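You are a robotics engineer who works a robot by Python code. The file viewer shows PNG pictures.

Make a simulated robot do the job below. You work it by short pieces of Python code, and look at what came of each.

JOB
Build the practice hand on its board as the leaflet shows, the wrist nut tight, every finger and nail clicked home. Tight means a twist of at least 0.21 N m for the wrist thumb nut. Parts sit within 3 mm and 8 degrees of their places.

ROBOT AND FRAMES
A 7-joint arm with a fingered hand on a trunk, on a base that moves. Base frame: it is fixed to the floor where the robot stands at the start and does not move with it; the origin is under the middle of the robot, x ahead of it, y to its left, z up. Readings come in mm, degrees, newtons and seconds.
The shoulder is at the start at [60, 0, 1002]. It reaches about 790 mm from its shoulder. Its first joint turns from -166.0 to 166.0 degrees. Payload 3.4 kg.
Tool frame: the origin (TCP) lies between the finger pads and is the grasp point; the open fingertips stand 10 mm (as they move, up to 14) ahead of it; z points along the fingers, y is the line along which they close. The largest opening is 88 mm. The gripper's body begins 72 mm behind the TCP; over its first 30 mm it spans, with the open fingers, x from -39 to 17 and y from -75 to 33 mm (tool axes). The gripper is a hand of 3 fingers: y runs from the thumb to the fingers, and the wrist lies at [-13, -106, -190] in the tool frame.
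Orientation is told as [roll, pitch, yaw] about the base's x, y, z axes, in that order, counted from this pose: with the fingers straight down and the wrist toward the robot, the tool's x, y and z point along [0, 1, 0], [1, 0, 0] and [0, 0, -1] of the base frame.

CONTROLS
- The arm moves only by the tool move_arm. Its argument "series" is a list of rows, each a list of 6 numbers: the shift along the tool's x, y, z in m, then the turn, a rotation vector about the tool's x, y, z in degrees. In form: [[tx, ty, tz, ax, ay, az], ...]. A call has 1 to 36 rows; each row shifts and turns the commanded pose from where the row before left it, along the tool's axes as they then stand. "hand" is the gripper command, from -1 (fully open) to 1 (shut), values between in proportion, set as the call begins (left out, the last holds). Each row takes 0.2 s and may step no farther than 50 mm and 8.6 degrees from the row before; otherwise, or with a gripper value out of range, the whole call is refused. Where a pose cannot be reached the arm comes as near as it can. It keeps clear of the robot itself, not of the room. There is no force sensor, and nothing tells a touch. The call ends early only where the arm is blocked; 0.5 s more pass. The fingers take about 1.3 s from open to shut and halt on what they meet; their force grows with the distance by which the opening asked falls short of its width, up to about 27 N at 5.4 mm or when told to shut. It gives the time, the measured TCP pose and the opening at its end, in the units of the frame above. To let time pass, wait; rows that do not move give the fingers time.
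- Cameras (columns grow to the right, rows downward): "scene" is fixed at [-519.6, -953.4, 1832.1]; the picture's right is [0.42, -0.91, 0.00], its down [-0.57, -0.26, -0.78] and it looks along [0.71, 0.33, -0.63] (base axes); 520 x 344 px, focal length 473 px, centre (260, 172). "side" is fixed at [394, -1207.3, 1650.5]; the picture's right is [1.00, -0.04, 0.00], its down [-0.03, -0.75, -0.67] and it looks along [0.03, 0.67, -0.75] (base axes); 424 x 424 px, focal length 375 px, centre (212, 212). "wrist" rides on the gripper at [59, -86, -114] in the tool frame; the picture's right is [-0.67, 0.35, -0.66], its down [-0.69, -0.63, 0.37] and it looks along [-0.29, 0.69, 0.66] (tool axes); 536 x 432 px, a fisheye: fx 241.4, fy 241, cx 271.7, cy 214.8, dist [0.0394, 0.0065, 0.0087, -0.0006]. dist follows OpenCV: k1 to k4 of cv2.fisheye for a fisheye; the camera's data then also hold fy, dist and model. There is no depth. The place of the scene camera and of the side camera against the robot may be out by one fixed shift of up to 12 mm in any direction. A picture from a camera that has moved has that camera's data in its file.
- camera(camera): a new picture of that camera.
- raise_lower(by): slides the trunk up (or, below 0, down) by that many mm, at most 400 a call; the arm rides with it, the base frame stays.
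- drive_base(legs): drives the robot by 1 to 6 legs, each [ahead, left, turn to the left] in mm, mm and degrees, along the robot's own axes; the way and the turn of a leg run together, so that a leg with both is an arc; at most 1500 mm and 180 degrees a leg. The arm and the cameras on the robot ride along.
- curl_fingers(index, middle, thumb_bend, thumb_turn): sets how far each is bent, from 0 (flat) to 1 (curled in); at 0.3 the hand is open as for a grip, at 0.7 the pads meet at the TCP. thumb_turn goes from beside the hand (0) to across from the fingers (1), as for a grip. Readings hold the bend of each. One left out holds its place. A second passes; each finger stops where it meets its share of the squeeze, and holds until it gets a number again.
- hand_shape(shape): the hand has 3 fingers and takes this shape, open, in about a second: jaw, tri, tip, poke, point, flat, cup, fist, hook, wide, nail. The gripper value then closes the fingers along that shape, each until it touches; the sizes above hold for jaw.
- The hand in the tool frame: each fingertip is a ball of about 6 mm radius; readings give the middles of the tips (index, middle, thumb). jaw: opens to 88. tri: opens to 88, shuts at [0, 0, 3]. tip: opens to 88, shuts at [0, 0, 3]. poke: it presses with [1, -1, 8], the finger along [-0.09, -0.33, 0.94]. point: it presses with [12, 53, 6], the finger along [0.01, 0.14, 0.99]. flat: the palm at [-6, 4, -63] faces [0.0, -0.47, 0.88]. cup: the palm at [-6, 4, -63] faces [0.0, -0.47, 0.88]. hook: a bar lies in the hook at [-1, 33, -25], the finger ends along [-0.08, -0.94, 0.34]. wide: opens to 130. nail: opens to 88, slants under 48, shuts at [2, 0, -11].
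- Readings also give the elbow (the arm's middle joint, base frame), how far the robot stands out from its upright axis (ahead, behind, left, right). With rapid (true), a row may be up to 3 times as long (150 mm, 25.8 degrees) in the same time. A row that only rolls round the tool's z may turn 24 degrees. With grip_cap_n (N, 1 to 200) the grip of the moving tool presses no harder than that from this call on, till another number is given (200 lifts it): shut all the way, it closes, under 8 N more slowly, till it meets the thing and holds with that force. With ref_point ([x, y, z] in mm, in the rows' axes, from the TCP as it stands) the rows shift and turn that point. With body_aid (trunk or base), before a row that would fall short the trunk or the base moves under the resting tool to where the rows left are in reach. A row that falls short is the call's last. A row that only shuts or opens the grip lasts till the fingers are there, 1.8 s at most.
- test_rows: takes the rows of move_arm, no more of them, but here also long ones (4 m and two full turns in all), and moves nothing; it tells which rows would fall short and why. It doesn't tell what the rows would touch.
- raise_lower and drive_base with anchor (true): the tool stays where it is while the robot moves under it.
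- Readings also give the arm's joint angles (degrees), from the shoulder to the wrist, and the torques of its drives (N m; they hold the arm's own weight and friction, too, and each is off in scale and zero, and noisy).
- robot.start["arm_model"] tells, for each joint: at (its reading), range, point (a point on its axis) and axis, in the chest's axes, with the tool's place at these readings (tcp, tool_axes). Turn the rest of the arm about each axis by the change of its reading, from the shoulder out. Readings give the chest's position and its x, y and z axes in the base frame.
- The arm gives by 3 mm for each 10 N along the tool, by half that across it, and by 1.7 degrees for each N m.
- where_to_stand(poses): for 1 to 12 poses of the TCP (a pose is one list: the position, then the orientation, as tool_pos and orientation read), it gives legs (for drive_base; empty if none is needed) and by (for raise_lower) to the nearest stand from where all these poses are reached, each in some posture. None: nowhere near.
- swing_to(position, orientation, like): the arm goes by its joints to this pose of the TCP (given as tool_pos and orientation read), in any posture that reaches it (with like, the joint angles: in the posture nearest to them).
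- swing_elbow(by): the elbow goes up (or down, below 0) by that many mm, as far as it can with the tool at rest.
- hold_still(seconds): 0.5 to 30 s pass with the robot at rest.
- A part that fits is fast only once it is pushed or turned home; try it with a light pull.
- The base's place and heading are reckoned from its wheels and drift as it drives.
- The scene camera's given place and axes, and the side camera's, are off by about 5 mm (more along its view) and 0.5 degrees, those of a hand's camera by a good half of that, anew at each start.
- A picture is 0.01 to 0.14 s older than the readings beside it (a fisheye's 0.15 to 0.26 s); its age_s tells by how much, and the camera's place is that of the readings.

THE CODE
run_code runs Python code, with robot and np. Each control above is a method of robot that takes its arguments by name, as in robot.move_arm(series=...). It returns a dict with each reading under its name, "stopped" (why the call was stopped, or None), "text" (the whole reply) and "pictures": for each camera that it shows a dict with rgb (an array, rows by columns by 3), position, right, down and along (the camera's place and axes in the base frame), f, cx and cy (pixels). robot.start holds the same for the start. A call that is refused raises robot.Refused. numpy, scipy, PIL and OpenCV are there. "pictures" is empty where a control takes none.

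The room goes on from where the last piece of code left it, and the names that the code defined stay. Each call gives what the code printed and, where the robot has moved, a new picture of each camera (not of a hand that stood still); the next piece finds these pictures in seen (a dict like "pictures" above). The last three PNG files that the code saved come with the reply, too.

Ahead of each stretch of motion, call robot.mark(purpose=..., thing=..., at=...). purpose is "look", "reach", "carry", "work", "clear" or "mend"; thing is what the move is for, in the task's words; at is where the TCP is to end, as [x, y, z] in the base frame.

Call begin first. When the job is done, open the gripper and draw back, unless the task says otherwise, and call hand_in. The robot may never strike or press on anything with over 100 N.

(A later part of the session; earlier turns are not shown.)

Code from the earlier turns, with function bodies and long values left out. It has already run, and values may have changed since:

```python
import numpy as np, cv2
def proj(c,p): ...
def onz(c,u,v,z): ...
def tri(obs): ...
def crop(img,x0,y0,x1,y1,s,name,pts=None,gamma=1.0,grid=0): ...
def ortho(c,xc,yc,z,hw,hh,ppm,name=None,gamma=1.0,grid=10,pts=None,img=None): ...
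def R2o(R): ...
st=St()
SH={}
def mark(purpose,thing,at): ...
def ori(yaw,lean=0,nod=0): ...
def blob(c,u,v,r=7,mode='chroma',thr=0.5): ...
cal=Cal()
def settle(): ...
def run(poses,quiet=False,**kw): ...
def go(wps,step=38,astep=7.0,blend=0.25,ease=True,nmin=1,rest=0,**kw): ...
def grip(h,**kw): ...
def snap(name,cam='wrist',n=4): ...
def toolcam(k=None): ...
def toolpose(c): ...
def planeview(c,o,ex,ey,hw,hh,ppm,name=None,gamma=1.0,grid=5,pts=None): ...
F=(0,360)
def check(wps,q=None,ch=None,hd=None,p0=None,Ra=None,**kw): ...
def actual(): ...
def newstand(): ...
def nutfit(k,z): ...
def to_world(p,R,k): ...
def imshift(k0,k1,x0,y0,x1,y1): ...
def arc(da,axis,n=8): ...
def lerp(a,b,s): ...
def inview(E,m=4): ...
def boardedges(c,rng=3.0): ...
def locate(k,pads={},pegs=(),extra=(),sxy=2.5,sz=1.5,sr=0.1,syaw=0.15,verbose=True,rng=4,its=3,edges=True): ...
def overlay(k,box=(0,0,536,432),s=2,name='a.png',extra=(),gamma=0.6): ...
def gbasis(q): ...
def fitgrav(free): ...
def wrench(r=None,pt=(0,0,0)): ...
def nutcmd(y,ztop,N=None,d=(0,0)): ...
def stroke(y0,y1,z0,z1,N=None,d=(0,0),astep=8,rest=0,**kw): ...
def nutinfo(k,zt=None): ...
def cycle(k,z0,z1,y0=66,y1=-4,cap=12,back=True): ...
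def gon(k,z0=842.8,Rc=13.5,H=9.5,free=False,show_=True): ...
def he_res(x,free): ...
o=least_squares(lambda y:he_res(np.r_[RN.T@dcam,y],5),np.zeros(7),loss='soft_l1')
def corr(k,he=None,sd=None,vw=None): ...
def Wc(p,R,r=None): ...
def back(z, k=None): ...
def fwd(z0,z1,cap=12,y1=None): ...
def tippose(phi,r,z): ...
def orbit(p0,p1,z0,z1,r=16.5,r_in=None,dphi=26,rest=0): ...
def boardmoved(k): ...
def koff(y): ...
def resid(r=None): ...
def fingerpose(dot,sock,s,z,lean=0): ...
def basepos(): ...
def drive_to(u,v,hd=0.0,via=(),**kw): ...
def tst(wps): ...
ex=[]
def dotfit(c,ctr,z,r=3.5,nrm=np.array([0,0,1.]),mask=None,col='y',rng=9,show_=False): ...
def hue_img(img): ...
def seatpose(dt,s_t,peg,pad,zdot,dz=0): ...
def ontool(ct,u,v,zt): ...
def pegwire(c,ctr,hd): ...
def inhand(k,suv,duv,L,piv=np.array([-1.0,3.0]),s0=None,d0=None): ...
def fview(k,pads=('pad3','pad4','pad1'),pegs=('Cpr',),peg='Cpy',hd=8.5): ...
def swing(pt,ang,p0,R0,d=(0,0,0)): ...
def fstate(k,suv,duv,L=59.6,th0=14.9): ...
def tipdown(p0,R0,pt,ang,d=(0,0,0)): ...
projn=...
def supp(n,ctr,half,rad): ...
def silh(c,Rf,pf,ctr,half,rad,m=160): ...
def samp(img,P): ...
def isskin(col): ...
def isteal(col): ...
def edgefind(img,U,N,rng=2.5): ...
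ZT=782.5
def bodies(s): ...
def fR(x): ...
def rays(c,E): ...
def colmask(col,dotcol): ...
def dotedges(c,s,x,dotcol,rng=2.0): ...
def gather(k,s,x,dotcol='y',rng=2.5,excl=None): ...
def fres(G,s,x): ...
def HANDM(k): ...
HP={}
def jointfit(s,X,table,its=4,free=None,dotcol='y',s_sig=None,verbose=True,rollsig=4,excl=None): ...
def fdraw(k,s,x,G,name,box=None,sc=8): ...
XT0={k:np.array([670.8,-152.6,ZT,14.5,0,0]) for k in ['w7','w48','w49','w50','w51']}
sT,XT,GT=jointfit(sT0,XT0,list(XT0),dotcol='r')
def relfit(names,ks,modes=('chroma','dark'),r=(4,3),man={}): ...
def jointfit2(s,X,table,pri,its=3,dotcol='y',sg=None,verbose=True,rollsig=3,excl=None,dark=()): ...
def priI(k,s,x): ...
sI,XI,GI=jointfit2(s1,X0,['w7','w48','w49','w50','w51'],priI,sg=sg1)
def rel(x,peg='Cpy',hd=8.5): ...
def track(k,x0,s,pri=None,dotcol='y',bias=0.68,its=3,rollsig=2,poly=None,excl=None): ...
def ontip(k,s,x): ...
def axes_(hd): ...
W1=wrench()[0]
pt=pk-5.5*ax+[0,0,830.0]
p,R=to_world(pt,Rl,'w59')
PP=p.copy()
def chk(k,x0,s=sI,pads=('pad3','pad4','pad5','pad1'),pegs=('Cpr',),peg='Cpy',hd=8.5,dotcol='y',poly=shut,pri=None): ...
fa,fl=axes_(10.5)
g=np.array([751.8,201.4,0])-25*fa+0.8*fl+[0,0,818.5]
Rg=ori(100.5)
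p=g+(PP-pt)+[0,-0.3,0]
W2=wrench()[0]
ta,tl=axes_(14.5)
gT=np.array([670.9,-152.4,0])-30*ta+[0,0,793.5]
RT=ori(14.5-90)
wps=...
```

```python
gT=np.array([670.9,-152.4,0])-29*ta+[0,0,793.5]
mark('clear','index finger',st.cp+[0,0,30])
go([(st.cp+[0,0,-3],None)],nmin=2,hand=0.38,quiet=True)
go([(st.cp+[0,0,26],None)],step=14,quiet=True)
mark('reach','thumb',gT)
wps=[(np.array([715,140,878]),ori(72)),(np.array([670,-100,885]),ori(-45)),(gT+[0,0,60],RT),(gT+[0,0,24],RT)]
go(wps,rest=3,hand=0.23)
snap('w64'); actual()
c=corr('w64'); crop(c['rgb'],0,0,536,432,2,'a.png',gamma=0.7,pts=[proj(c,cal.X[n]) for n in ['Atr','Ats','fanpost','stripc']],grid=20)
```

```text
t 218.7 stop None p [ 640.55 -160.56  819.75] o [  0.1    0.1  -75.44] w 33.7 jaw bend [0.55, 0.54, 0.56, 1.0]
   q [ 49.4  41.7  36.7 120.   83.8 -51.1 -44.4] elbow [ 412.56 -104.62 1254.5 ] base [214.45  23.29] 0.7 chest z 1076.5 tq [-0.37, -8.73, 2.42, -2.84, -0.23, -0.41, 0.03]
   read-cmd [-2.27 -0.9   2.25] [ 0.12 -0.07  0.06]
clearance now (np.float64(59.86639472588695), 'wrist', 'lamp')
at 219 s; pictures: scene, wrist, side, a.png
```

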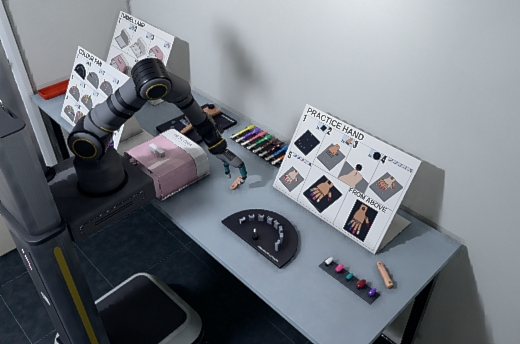

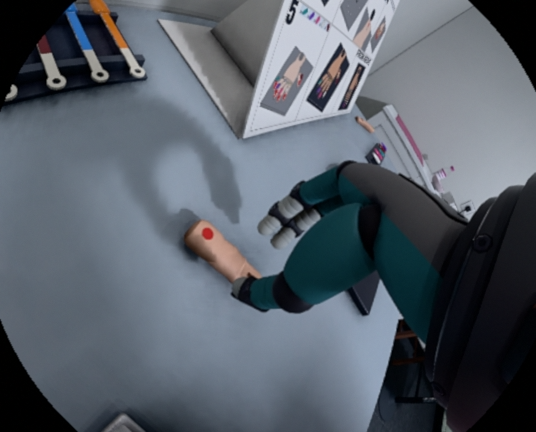

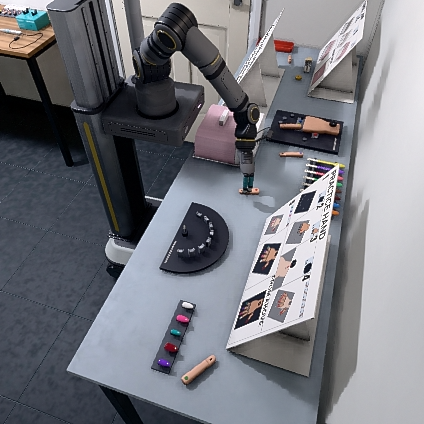

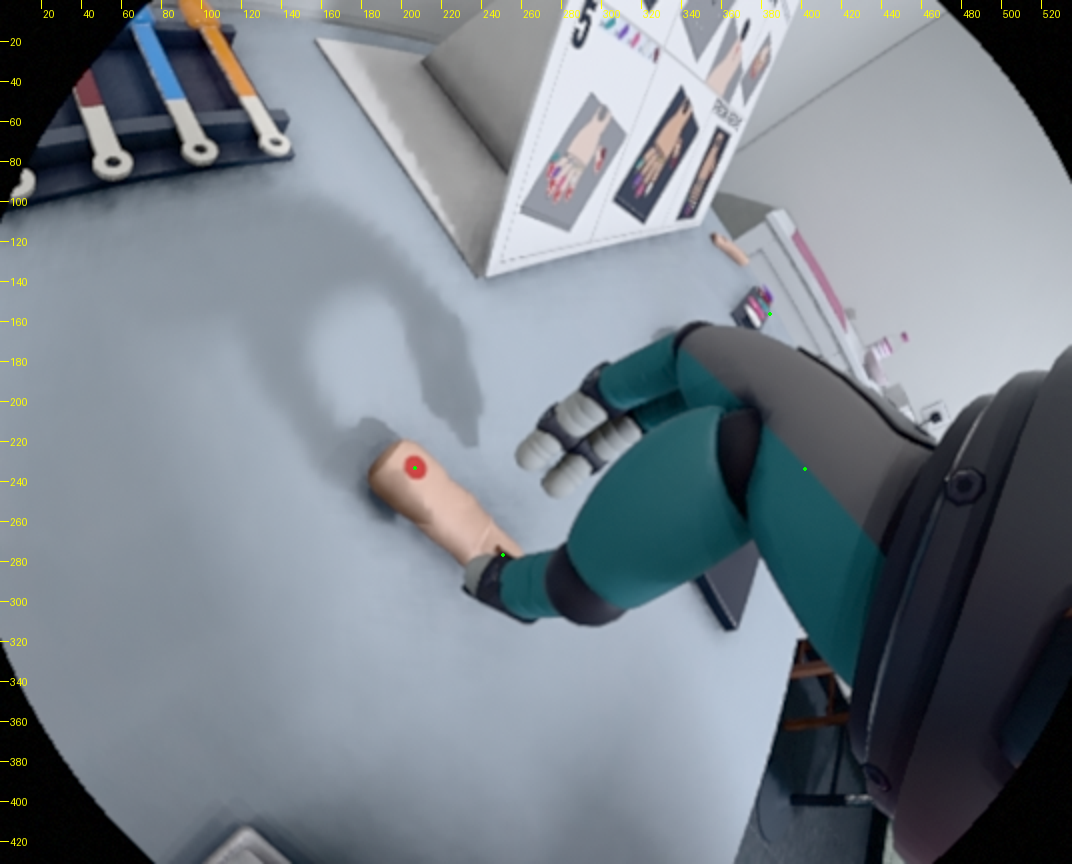

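```python
k='w64'; c=corr(k)
for n in ['swo','leafl','leafb','Atr']: print(n,cal.X[n].round(1),np.round(proj(c,cal.X[n]),1))
b1=blob(c,207,233,8,'chroma'); b2=blob(c,136.5,70.5,3.5,'dark'); print(b1,b2)
locate(k,extra=[(cal.X['Atr'],np.array(b1),0.3),(cal.X['swo'],np.array(b2),0.5)],edges=False,sxy=2,sz=1.0)
c=corr(k); p,R=toolpose(c); print(R.T@(cal.X['Atr']-p),R.T@(cal.X['Ats']-p))
HP['w64']=[[(229,282),(240,275),(250,272),(290,268),(300,312),(260,312),(230,297)]]
sT1=np.array([44.3,15.7,9.8,10,6.5,6.5,6,10.6,11.2,8.7,9,7,2,4.0])
XT0={k:np.array([670.8,-152.6,ZT,14.5,0,0]) for k in ['w7','w48','w49','w50','w51','w64']}
sT,XT,GT=jointfit2(sT1,XT0,list(XT0),None,dotcol='r',sg=np.array([1,1,2,1,1.5,1.5,1.5,1,2,1,2,2,2,0.1]))
fdraw('w64',sT,XT['w64'],GT['w64'],'a.png')
# leaflet, rectified
o=np.array([724,-247,783.]); ex=np.array([0,-1,0.]); ey=np.array([150,0,264.]); ey/=np.linalg.norm(ey)
planeview(c,o+ex*140+ey*85,ex,ey,140,85,4,'b.png',gamma=1.0,grid=0)
```

```text
swo [ 810.5 -178.   799.6] [137.5  69.7]
leafl [ 875.  -257.7 1048.2] [ 355.2 -182.3]
leafb [ 725.1 -253.1  786.9] [242.3 139.6]
Atr [ 670.8 -152.6  798. ] [207.  233.4]
Traceback (most recent call last):
  File "code121", line 4, in <module>
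    b1=blob(c,207,233,8,'chroma'); b2=blob(c,136.5,70.5,3.5,'dark'); print(b1,b2)
                                      ~~~~^^^^^^^^^^^^^^^^^^^^^^^^^
cv2.error: OpenCV(4.12.0) :-1: error: (-5:Bad argument) in function 'getRectSubPix'
> Overload resolution failed:
>  - Can't parse 'patchSize'. Sequence item with index 0 has a wrong type
>  - Can't parse 'patchSize'. Sequence item with index 0 has a wrong type
at 219 s; pictures: none, as the robot has not moved
```

```python
b1=blob(c,207,233,8,'chroma'); b2=blob(c,136.5,70.5,4,'dark'); print(b1,b2)
locate(k,extra=[(cal.X['Atr'],np.array(b1),0.3),(cal.X['swo'],np.array(b2),0.5)],edges=False,sxy=2,sz=1.0)
c=corr(k); p,R=toolpose(c); print(R.T@(cal.X['Atr']-p),R.T@(cal.X['Ats']-p))
HP['w64']=[[(229,282),(240,275),(250,272),(290,268),(300,312),(260,312),(230,297)]]
sT1=np.array([44.3,15.7,9.8,10,6.5,6.5,6,10.6,11.2,8.7,9,7,2,4.0])
XT0={k:np.array([670.8,-152.6,ZT,14.5,0,0]) for k in ['w7','w48','w49','w50','w51','w64']}
_g=gather
def gather(k,s,x,dotcol='y',rng=2.5,excl=None):
    G=_g(k,s,x,dotcol,rng,excl)
    if G['sb'] is not None:
        su=np.array(proj(G['c'],fR(x)@np.array([s[0],0,s[7]])+x[:3])); hm=HANDM(k); q=np.round(su).astype(int)
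        if not(0<=q[0]<536 and 0<=q[1]<432) or hm[max(q[1]-3,0):q[1]+4,max(q[0]-3,0):q[0]+4].any() or np.linalg.norm(su-G['sb'])>5: G['sb']=None
    return G
sT,XT,GT=jointfit2(sT1,XT0,list(XT0),None,dotcol='r',sg=np.array([1,1,2,1,1.5,1.5,1.5,1,2,1,2,2,2,0.1]))
fdraw('w64',sT,XT['w64'],GT['w64'],'a.png')
o=np.array([724,-247,783.]); ex=np.array([0,-1,0.]); ey=np.array([150,0,264.]); ey/=np.linalg.norm(ey)
planeview(c,o+ex*140+ey*85,ex,ey,140,85,4,'b.png',gamma=1.0,grid=0)
```

```text
[207.25 233.27] [137.46  70.71]
view w64 [ 0.04  0.64  0.66 -0.01 -0.04 -0.06] {'x': 0.39} edges 0  tool [ 641.26 -160.61  819.24] [  0.07   0.12 -75.43]
[30.58 -0.22 21.32] [-13.72  -0.26  26.11]
{'L': 43.8, 'T': 16.8, 'e': 10.0, 'w': 10.0, 'rx': 6.7, 'ry': 6.7, 'rz': 5.9, 'Ts': 10.6, 'e2': 11.2, 'w2': 8.7, 'sx': 9.3, 'sy': 7.6, 'sz': 1.4, 'rd': 3.9} bias -0.0
w7 [ 670.35 -152.66  782.51   14.6     0.01   -0.  ] sd [0.16 0.14 0.2  0.24 0.1  0.2 ] rms 0.43
w48 [ 671.24 -153.07  782.47   14.26    0.      0.02] sd [0.09 0.16 0.18 0.21 0.1  0.2 ] rms 0.41
w49 [ 670.57 -153.3   782.54   13.9     0.      0.01] sd [0.09 0.16 0.19 0.21 0.1  0.2 ] rms 0.45
w50 [ 670.49 -153.52  782.45   13.58    0.01    0.01] sd [0.08 0.18 0.16 0.24 0.1  0.19] rms 0.51
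w51 [ 670.52 -153.59  782.53   13.58    0.     -0.01] sd [0.08 0.18 0.16 0.24 0.1  0.19] rms 0.52
w64 [ 670.84 -151.95  782.48   14.97   -0.      0.02] sd [0.1  0.18 0.2  0.37 0.1  0.2 ] rms 0.43
at 219 s; pictures: a.png, b.png
```

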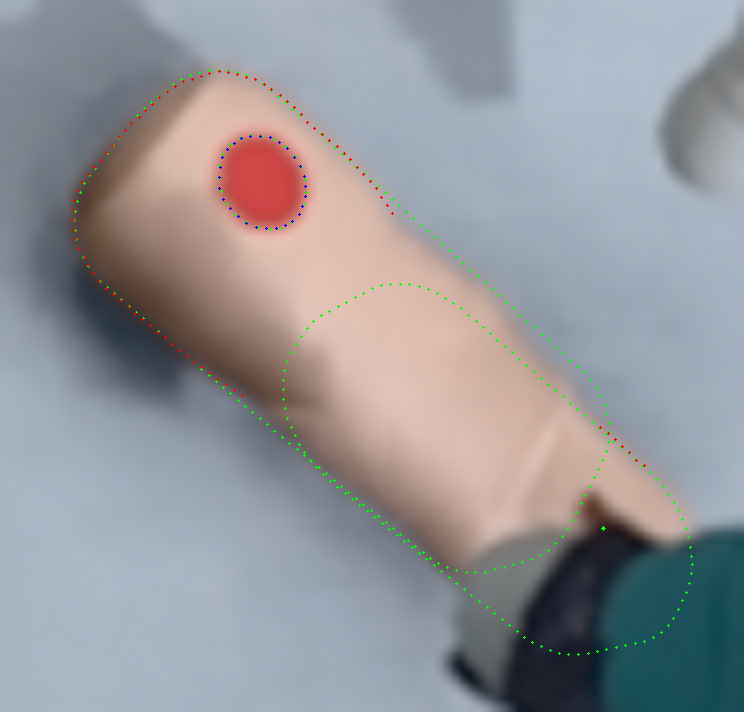

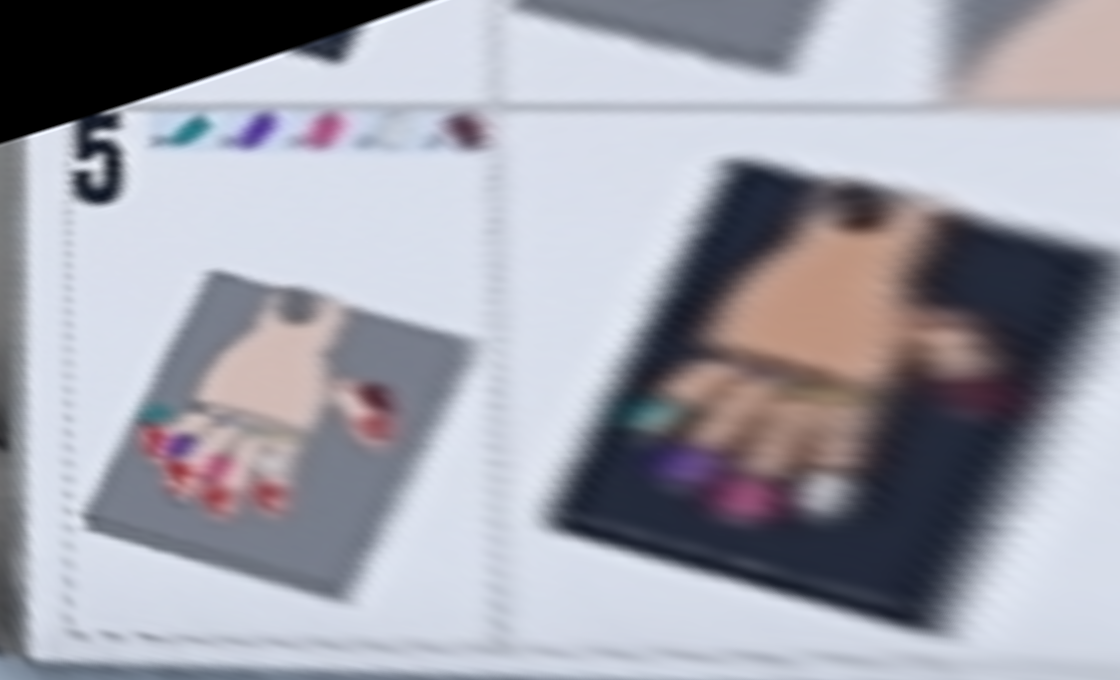

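```python
pt,Rt=toolpose(corr('w64'))
tgt=np.array([670.8,-152.7,0])-29.5*ta+0.8*tl+[0,0,793.6]
p,R=to_world(tgt,RT,'w64'); print(p-st.cp)
go([(p,RT)],step=9,rest=1,quiet=True)
grip(1,grip_cap_n=10); settle()
snap('w65'); print(st.r['fingertips'])
c=corr('w65'); b2=blob(c,*proj(c,cal.X['swo']),4,'dark'); print(b2,proj(c,cal.X['swo']),proj(c,cal.X['leafb']))
crop(c['rgb'],190,170,350,330,6,'b.png',gamma=0.7,grid=20)
```

```text
[  0.78   1.3  -25.64]
t 221.5 stop None p [ 643.05 -158.94  794.65] o [  0.1    0.1  -75.34] w 14.3 jaw bend [0.62, 0.64, 0.63, 1.0]
   q [ 47.2  46.3  34.3 118.5  79.7 -51.5 -40.5] elbow [ 432.33 -112.96 1236.3 ] base [214.45  23.29] 0.7 chest z 1076.5 tq [0.01, -9.05, 2.57, -2.75, -0.14, -0.39, -0.04]
   read-cmd [-0.55 -0.58  2.79] [ 0.12 -0.07  0.16]
[[4.9, 12.7, 3.1], [-9.2, 11.0, 3.3], [1.4, -15.3, 3.3]]
[152.42  47.2 ] [152.7   45.63] [260.78 125.05]
at 222 s; pictures: scene, wrist, side, b.png
```

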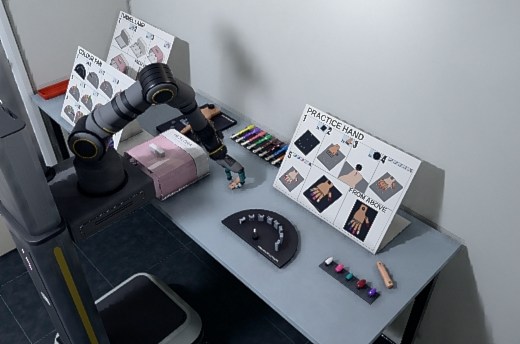

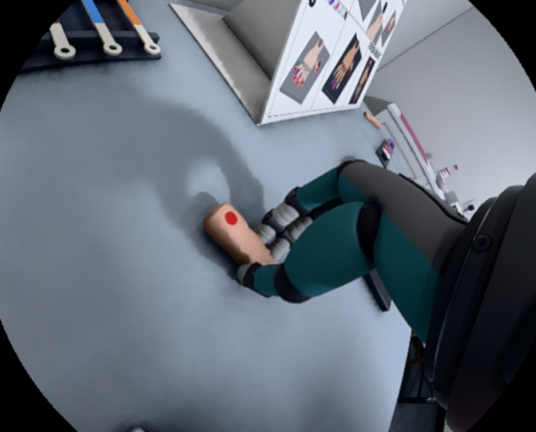

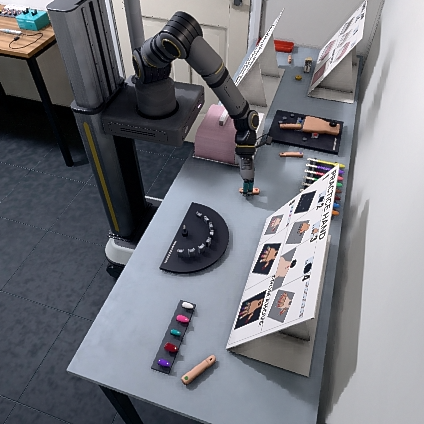

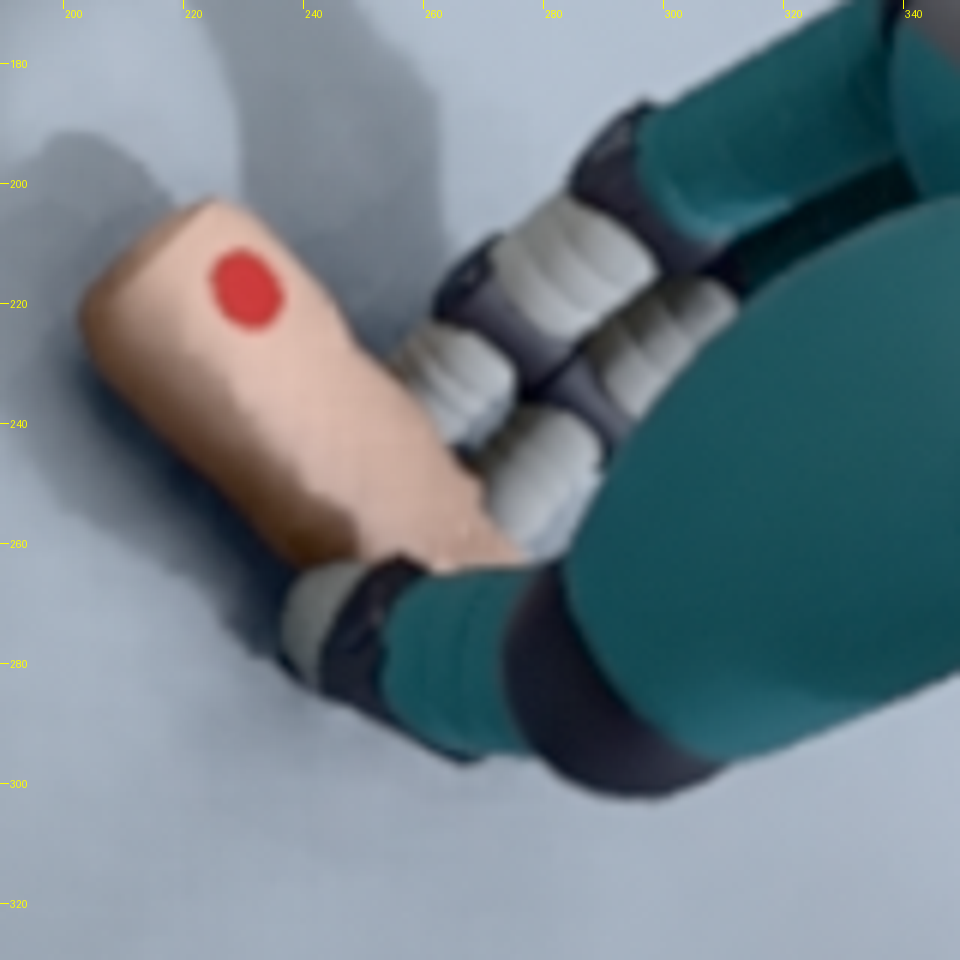

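```python
locate('w65',extra=[(cal.X['swo'],np.array(b2),0.5)],edges=False,sxy=1,sz=0.7)
def sideline(k,x,s,x0=-2,x1=22,side=None,zl=3.5):
    """near lower silhouette, back-projected on the plane zl above the underside, in the finger frame"""
    c=corr(k); Rf=fR(x); o=Rf.T@(np.array(c['position'])-x[:3]); sg=np.sign(o[1])
    xs=np.arange(x0,x1,1.0); P=np.c_[xs,0*xs+sg*(s[3]-1.2),0*xs+zl]; U=projn(c,P@Rf.T+x[:3])
    T=np.gradient(U,axis=0); T/=np.linalg.norm(T,axis=1)[:,None]; N=np.c_[T[:,1],-T[:,0]]
    if (N[0]@(U[0]-proj(c,Rf@np.array([xs[0],0,8])+x[:3])))<0: N=-N
    E,g,ci,co,off=edgefind(c['rgb'],U,N,3.0)
    r=rays(c,E)@Rf; Q=o+r*((zl-o[2])/r[:,2])[:,None]
    return Q[:,0],Q[:,1]*sg,sg
xa=np.array([670.8,-152.6,ZT,14.6,0,0]); sTh=sT1.copy()
c=corr('w65'); p,R=toolpose(c); bd=blob(c,230.5,217.7,8,'chroma'); D=onz(c,bd[0],bd[1],798.1); print(bd,D,R.T@(D-p))
xb=np.r_[D[:2],ZT,14.6,0,0]
for k,x in [('w64',xa),('w65',xb),('w51',xa),('w49',xa)]:
    xs,ys,sg=sideline(k,x,sTh,x1=24); print(k,sg,np.polyfit(xs,ys,1),np.round(ys[::2],1))
```

```text
view w65 [ 0.65 -0.23  0.57 -0.02 -0.04  0.01] {'x': 0.23} edges 0  tool [ 642.83 -158.76  794.39] [  0.04   0.15 -75.21]
[230.71 217.89] [ 672.17 -153.36  798.1 ] [29.75  2.25 -3.69]
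w64 -1.0 [-0.03 10.06] [10.1 10.1 10.1 10.1 10.   9.8  9.5  9.3  9.4  9.5  9.5  9.6  9.7]
w65 -1.0 [ 0.03 10.61] [10.5 10.5 10.7 10.8 10.9 10.9 10.9 10.9 11.  11.1 11.2 11.3 11.3]
w51 1.0 [-0.02 10.38] [10.3 10.4 10.5 10.5 10.4 10.4 10.1  9.7  9.7  9.9  9.9 10.1 10.2]
w49 1.0 [-0.03 10.23] [10.1 10.3 10.2 10.2 10.3 10.3  9.9  9.5  9.6  9.6  9.7  9.9  9.9]
at 222 s; pictures: none, as the robot has not moved
```

```python
dt=np.array([29.75,2.25,-3.7]); s_t=dt+44.3*np.array([-np.cos(np.radians(3.6)),-np.sin(np.radians(3.6)),0])+[0,0,5]
pS,RS=seatpose(dt,s_t,cal.X['Cpr'],cal.X['pad1'],822.3); print(pS,R2o(RS))
off=np.array([1.3,0.2,-1.5])
wps=[(st.cp+[0,0,25],None),(np.array([720,-110,855]),ori(-68)),(np.array([785,110,855]),RS),(pS+off+[0,0,12],RS)]
q=check(wps); tst(wps+[(pS,RS)])
```

```text
[793.82 156.73 818.6 ] [  0.     0.   -45.78]
min clearance 46 ('wrist', 'lamp') at [649.0, -155.0, 805.0] | end 77 ('fore', 'fanleaf') ik err 0.0 q [  5.  65.  46.  78.  90. -69. -64.] elbow [ 520.   26. 1166.]
every row is in reach
at 222 s; pictures: scene, wrist, side
```

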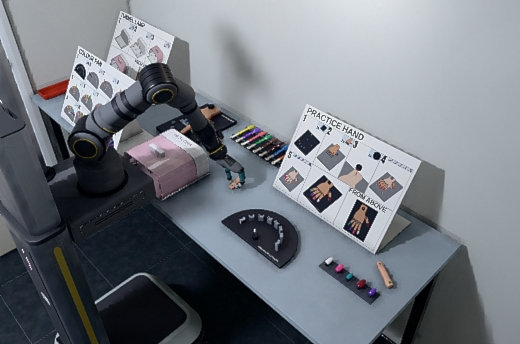

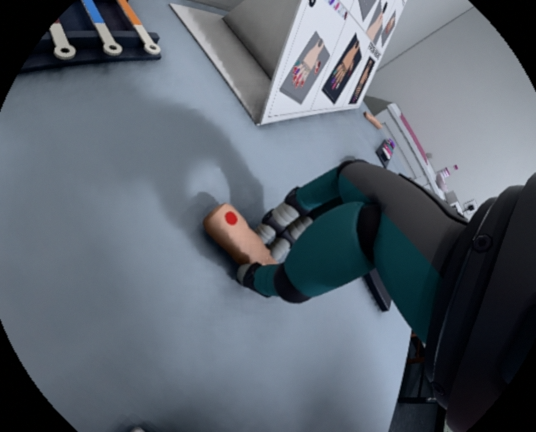

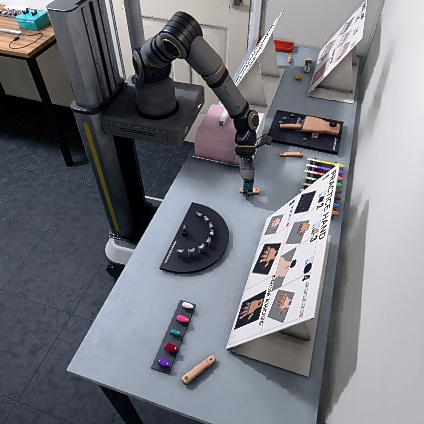

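```python
mark('carry','thumb',pS)
wps=[(st.cp+[0,0,25],None),(np.array([720,-110,855]),ori(-68)),(np.array([790,135,855]),RS),(pS+off+[0,0,13],RS)]
go(wps,step=32,rest=4)
snap('w66'); actual(); print(st.r['fingertips'])
overlay('w66')
c=corr('w66'); crop(c['rgb'],170,170,330,330,6,'b.png',gamma=0.7,grid=20,pts=pegwire(c,cal.X['Cpr'],40.6))
```

```text
t 225.7 stop None p [794.53 155.9  831.85] o [ -0.1   -0.1  -46.04] w 13.9 jaw bend [0.64, 0.66, 0.63, 1.0]
   q [  5.9  64.7  46.   78.6  90.1 -69.1 -64.2] elbow [ 519.01   25.9  1165.4 ] base [214.45  23.29] 0.7 chest z 1075.9 tq [-0.17, -11.82, 3.8, -3.62, -0.37, -0.2, 0.05]
   read-cmd [-0.59 -1.03  1.75] [-0.14  0.   -0.25]
clearance now (np.float64(77.59093128388548), 'fore', 'fanleaf')
[[4.9, 12.7, 3.1], [-9.2, 11.0, 3.3], [1.4, -15.3, 3.3]]
at 226 s; pictures: scene, wrist, side, a.png, b.png
```

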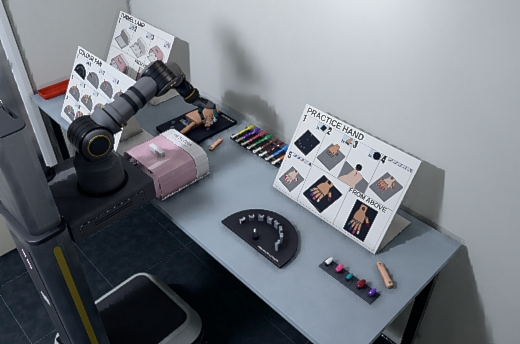

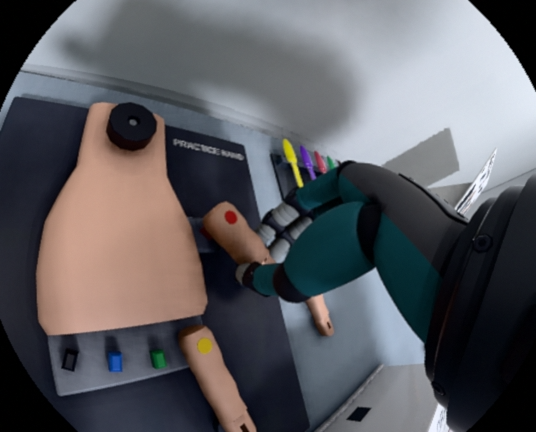

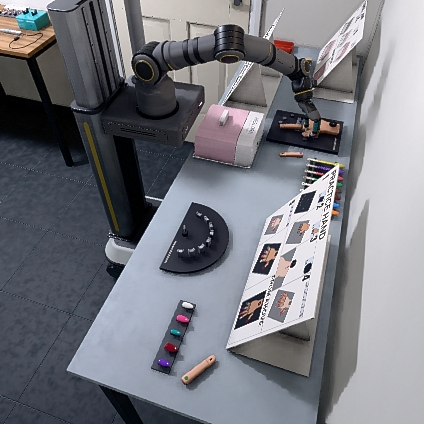

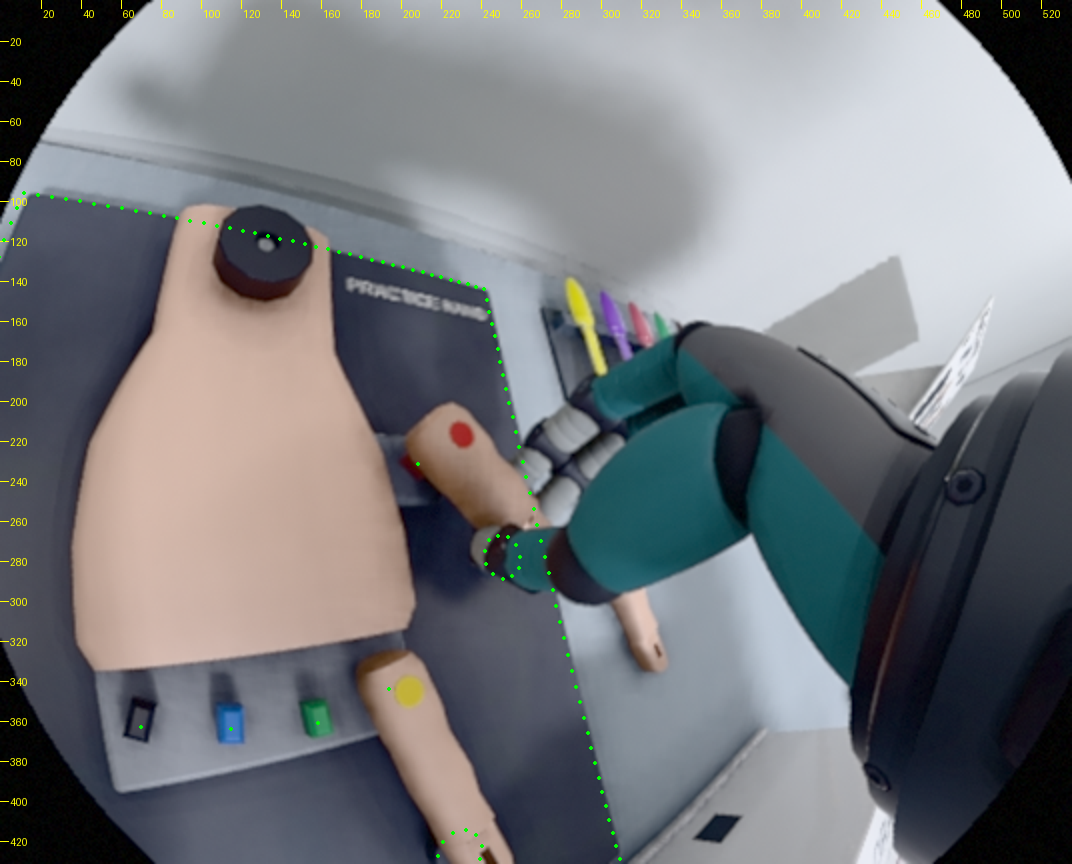

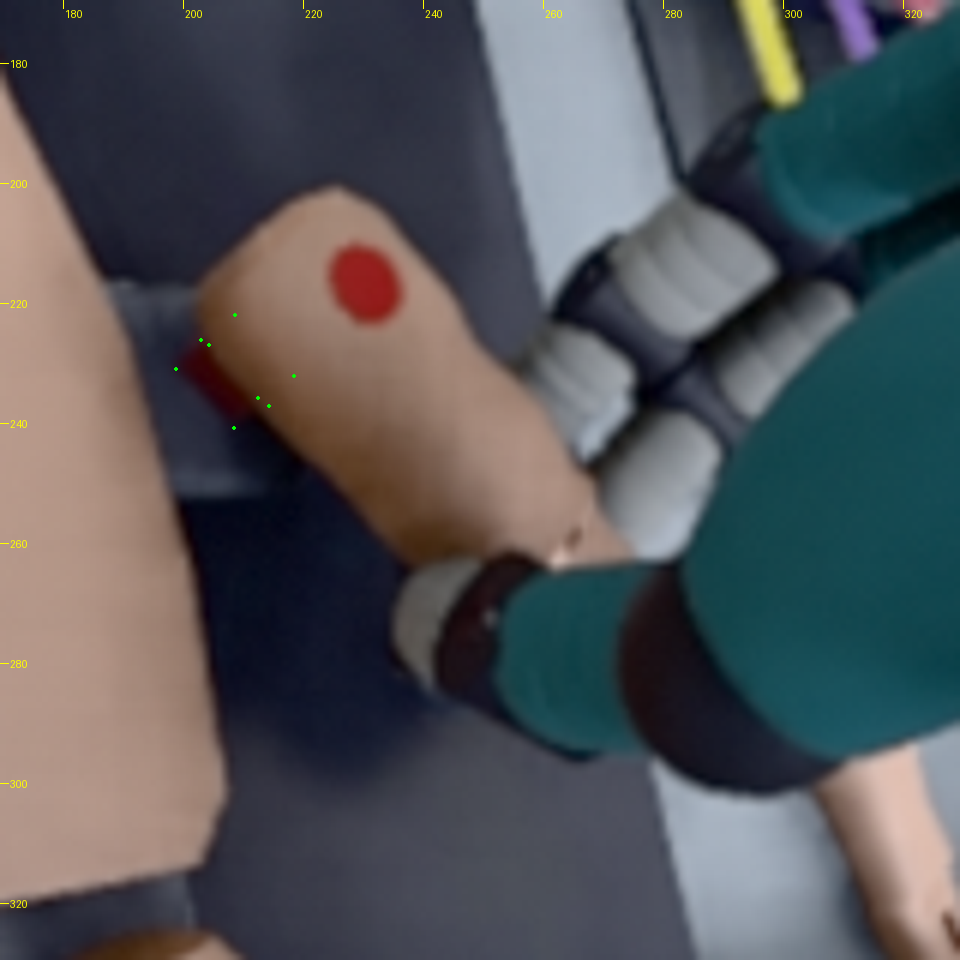

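```python
k='w66'
locate(k,pegs=['Cpb','Cpg'])
c=corr(k); p,R=toolpose(c)
bd=blob(c,230.5,216.8,8,'chroma'); ct=toolcam(k); print(bd,onz(ct,bd[0],bd[1],-3.7))
by=blob(c,203.5,345,9,'chroma'); print('index dot',by,[onz(c,by[0],by[1],z).round(2) for z in (821.5,822.3,823)])
c59=corr('w59'); x=XI['w59']; u59=proj(c59,fR(x)@np.array([0,0,sI[1]])+x[:3]); print(u59, tri([(c,by[0],by[1]),(c59,u59[0],u59[1])]) if True else '')
bb=blob(c,132.7,121.5,5,'light'); print('bolt',bb,[onz(c,bb[0],bb[1],z).round(2) for z in (830,833,836)])
pts=pegwire(c,cal.X['Cpk'],-24.9)+pegwire(c,cal.X['Cpb'],-11.5)+pegwire(c,cal.X['Cpg'],-1.6)
crop(c['rgb'],50,335,180,385,9,'a.png',gamma=0.7,grid=10,pts=pts)
crop(c['rgb'],190,195,250,250,16,'b.png',gamma=0.5,grid=10,pts=pegwire(c,cal.X['Cpr'],40.6))
overlay(k,name='c.png')
```

```text
view w66 [-2.29 -0.32  0.02  0.3  -0.34  0.41] {'Cpb': 0.23, 'Cpg': 0.27} edges 30 0.61 tool [792.99 155.72 831.22] [  0.28  -0.09 -45.67]
[230.46 216.92] [30.2   2.64 -3.7 ]
index dot [204.13 345.28] [array([750.77, 200.1 , 821.5 ]), array([750.92, 200.46, 822.3 ]), array([751.06, 200.77, 823.  ])]
[248.61 262.08] (array([751.09, 200.82, 823.13]), array([0.01, 0.01]))
bolt [132.5  122.07] [array([875.67, 228.81, 830.  ]), array([872.91, 229.49, 833.  ]), array([870.16, 230.16, 836.  ])]
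at 226 s; pictures: a.png, b.png, c.png
```

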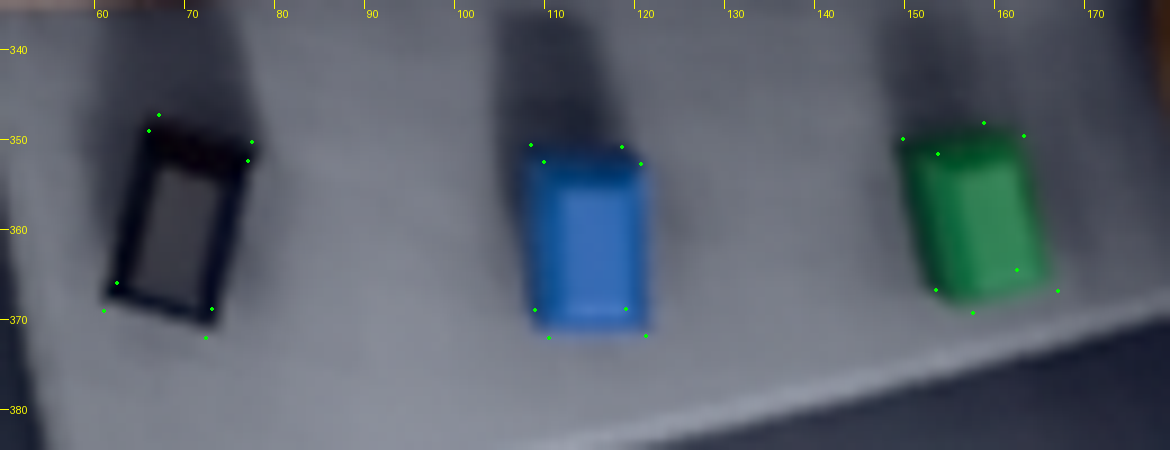

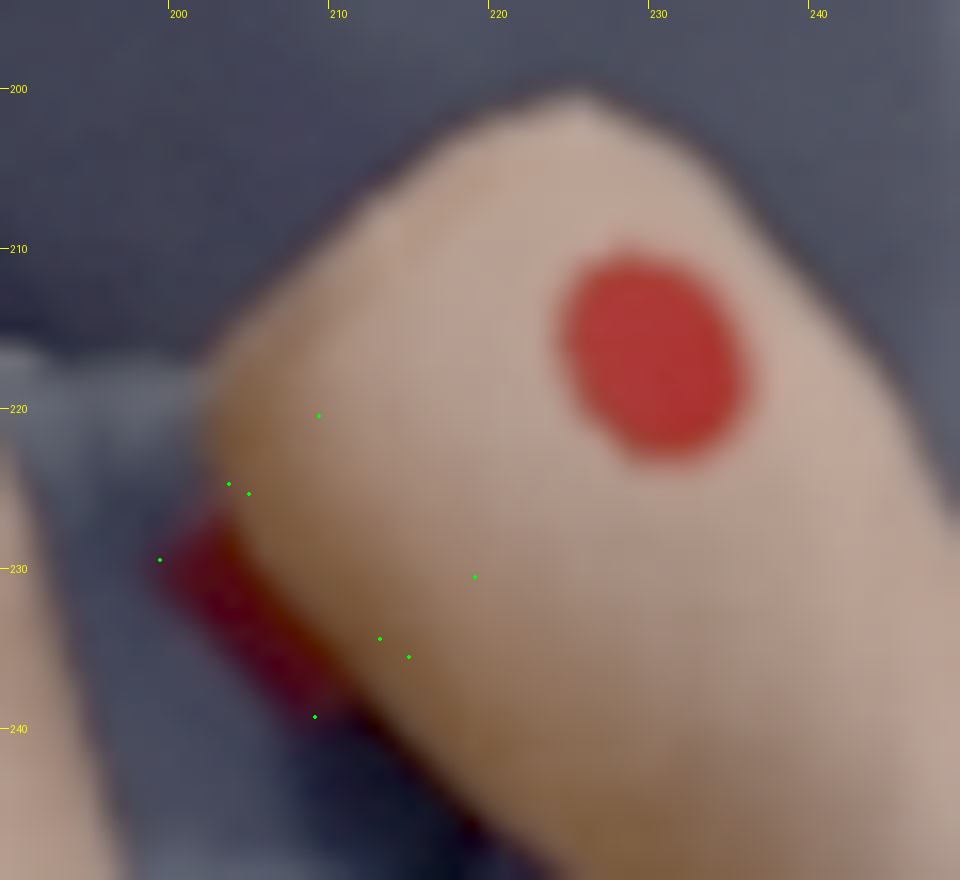

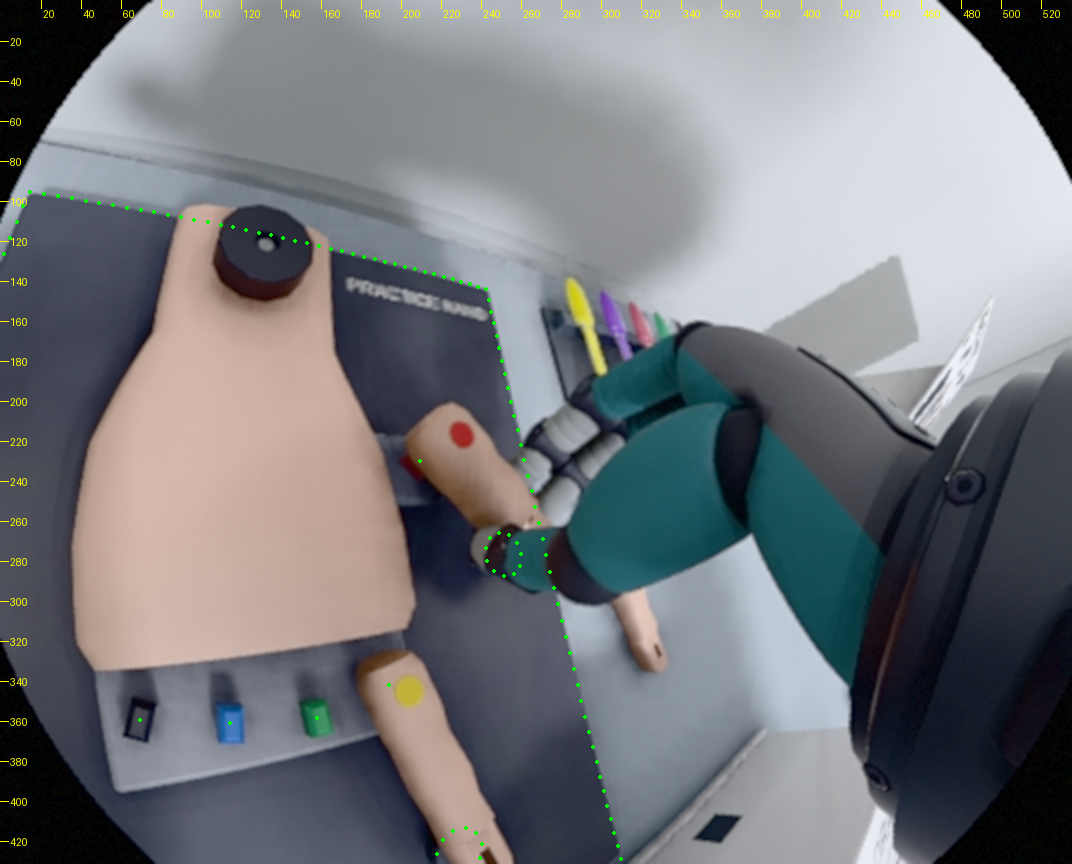

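```python
ra,rl=axes_(40.6)
dt=np.array([30.2,2.55,-3.7]); s_t=dt+44.3*np.array([-np.cos(np.radians(3.8)),-np.sin(np.radians(3.8)),0])+[0,0,5]
aim=cal.X['Cpr']-0.5*ra
p,R=toolpose(corr('w66')); Dw=p+R@dt; print('dot now',Dw,(Dw-aim)@ra,(Dw-aim)@rl)
pS,RS=seatpose(dt,s_t,aim,cal.X['pad1']-0.5*ra,823.1); print(pS,R2o(RS))
p,R=to_world(pS,RS,'w66'); PC,RC=p,R; print(p-st.cp,R2o(R))
W0=wrench()[0]
go([(p+[0,0,10],R)],step=1.5,nmin=2,rest=3)
snap('w67'); locate('w67',pegs=['Cpb','Cpg'])
c=corr('w67'); p,R=toolpose(c); bd=blob(c,230.5,216.8,8,'chroma'); print(bd); Dw=p+R@dt; print('dot now',Dw,(Dw-aim)@ra,(Dw-aim)@rl)
crop(c['rgb'],190,195,250,250,16,'b.png',gamma=0.5,grid=10,pts=pegwire(c,cal.X['Cpr'],40.6))
```

```text
dot now [816.36 174.99 835.07] -0.33287595957397675 -0.4304473183140091
[792.98 156.22 819.4 ] [  0.     0.   -45.58]
[ -0.01   0.5  -11.82] [ -0.28   0.08 -45.7 ]
t 226.8 stop None p [794.94 158.05 829.55] o [ -0.1   -0.1  -46.04] w 13.9 jaw bend [0.64, 0.66, 0.63, 1.0]
   q [  5.5  65.2  45.8  78.1  90.  -69.  -64.1] elbow [ 519.59   26.95 1161.3 ] base [214.45  23.29] 0.7 chest z 1075.9 tq [-0.08, -11.82, 3.63, -3.5, -0.36, -0.26, 0.02]
   read-cmd [-0.17  0.62  1.27] [-0.01 -0.26 -0.34]
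view w67 [-1.8  -0.45  0.04  0.27 -0.35  0.35] {'Cpb': 0.21, 'Cpg': 0.24} edges 30 0.61 tool [793.71 157.2  828.38] [  0.29  -0.05 -45.71]
[230.46 216.92]
dot now [817.09 176.45 832.24] 1.1693070102692489 0.1989067949961786
at 227 s; pictures: scene, wrist, side, b.png
```

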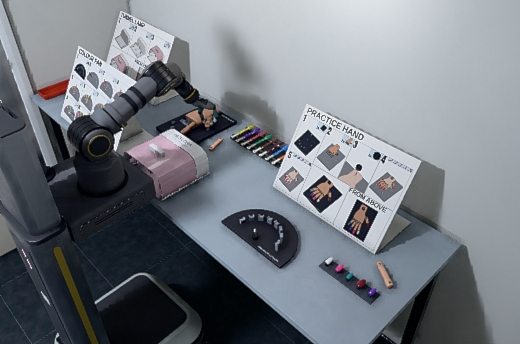

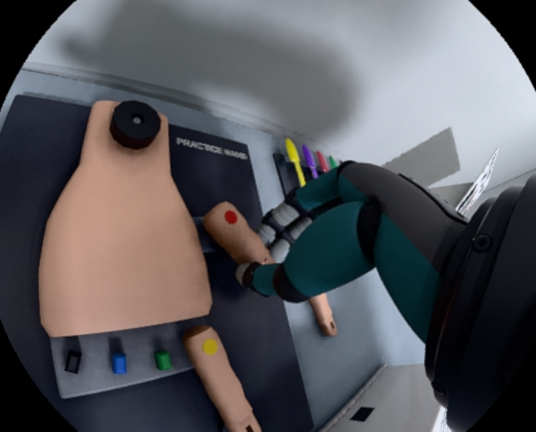

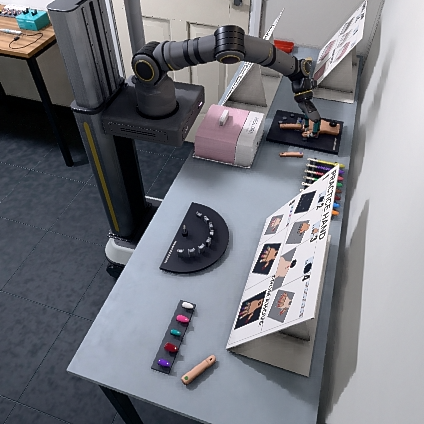

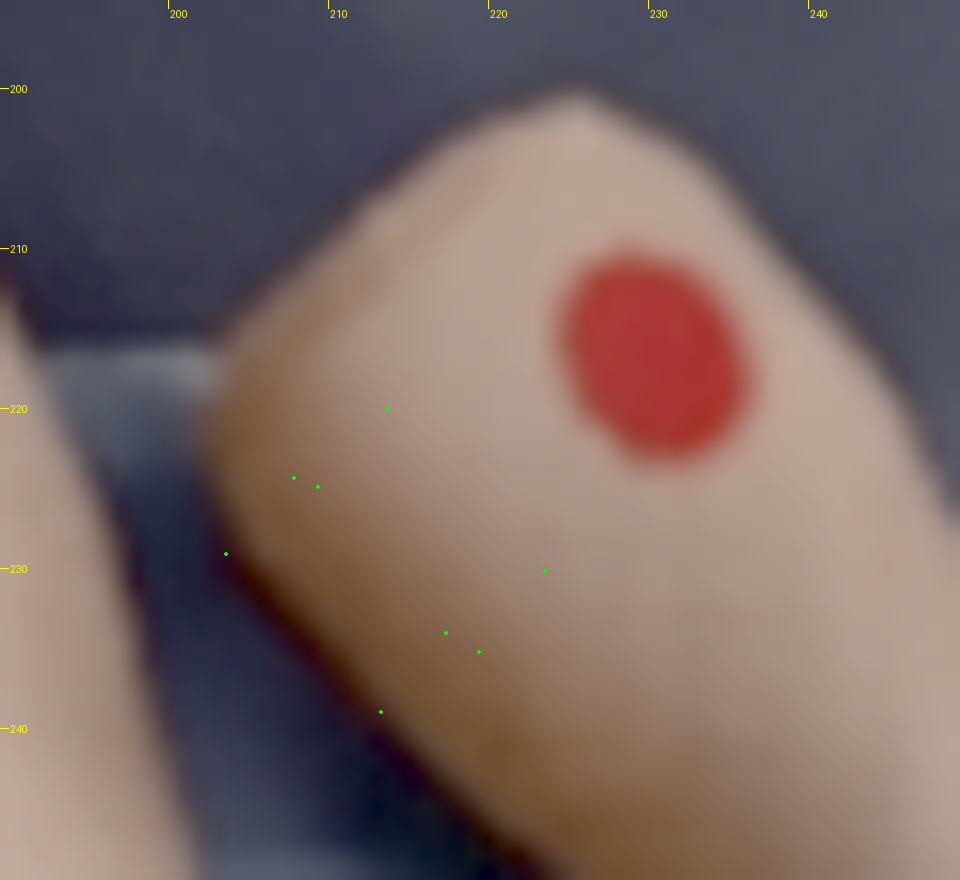

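```python
p0=st.cp.copy(); d=-1.0*ra-0.15*rl
run([(p0+d+[0,0,0.2],st.cR),(p0+d+[0,0,-0.8],st.cR),(p0+d+[0,0,-2.5],st.cR),(p0+d+[0,0,-5],st.cR),(p0+d+[0,0,-7.5],st.cR)]+[(p0+d+[0,0,-9],st.cR)]*4)
snap('w68'); locate('w68',pegs=['Cpb','Cpg'])
c=corr('w68'); p,R=toolpose(c); bd=blob(c,232,216,9,'chroma'); print(bd,wrench()[0]-W0); Dw=p+R@dt; print('dot if unmoved',Dw,(Dw-aim)@ra,(Dw-aim)@rl, 'on 823.1',onz(c,bd[0],bd[1],823.1))
crop(c['rgb'],170,170,330,330,6,'b.png',gamma=0.6,grid=20,pts=pegwire(c,cal.X['Cpr'],40.6))
```

```text
t 228.7 stop None p [794.55 156.75 821.75] o [  0.    -0.1  -46.14] w 14.2 jaw bend [0.64, 0.65, 0.63, 1.0]
   q [  5.2  66.   45.2  77.9  89.4 -68.5 -63.4] elbow [ 523.01   27.19 1160.4 ] base [214.45  23.29] 0.7 chest z 1075.9 tq [-0.49, -9.81, 3.05, -3.33, -0.15, 0.16, -0.03]
   read-cmd [0.1  0.09 2.47] [ 0.06 -0.33 -0.44]
view w68 [-2.1  -0.17  0.48  0.38 -0.34  0.39] {'Cpb': 0.15, 'Cpg': 0.36} edges 28 0.6 tool [793.21 156.84 821.6 ] [  0.43  -0.09 -45.72]
[228.82 212.09] [-3.18 -1.17  4.84]
dot if unmoved [816.59 176.08 825.53] 0.5482095442059068 0.2467264700741925 on 823.1 [820.67 174.67 823.1 ]
at 229 s; pictures: scene, wrist, side, b.png
```

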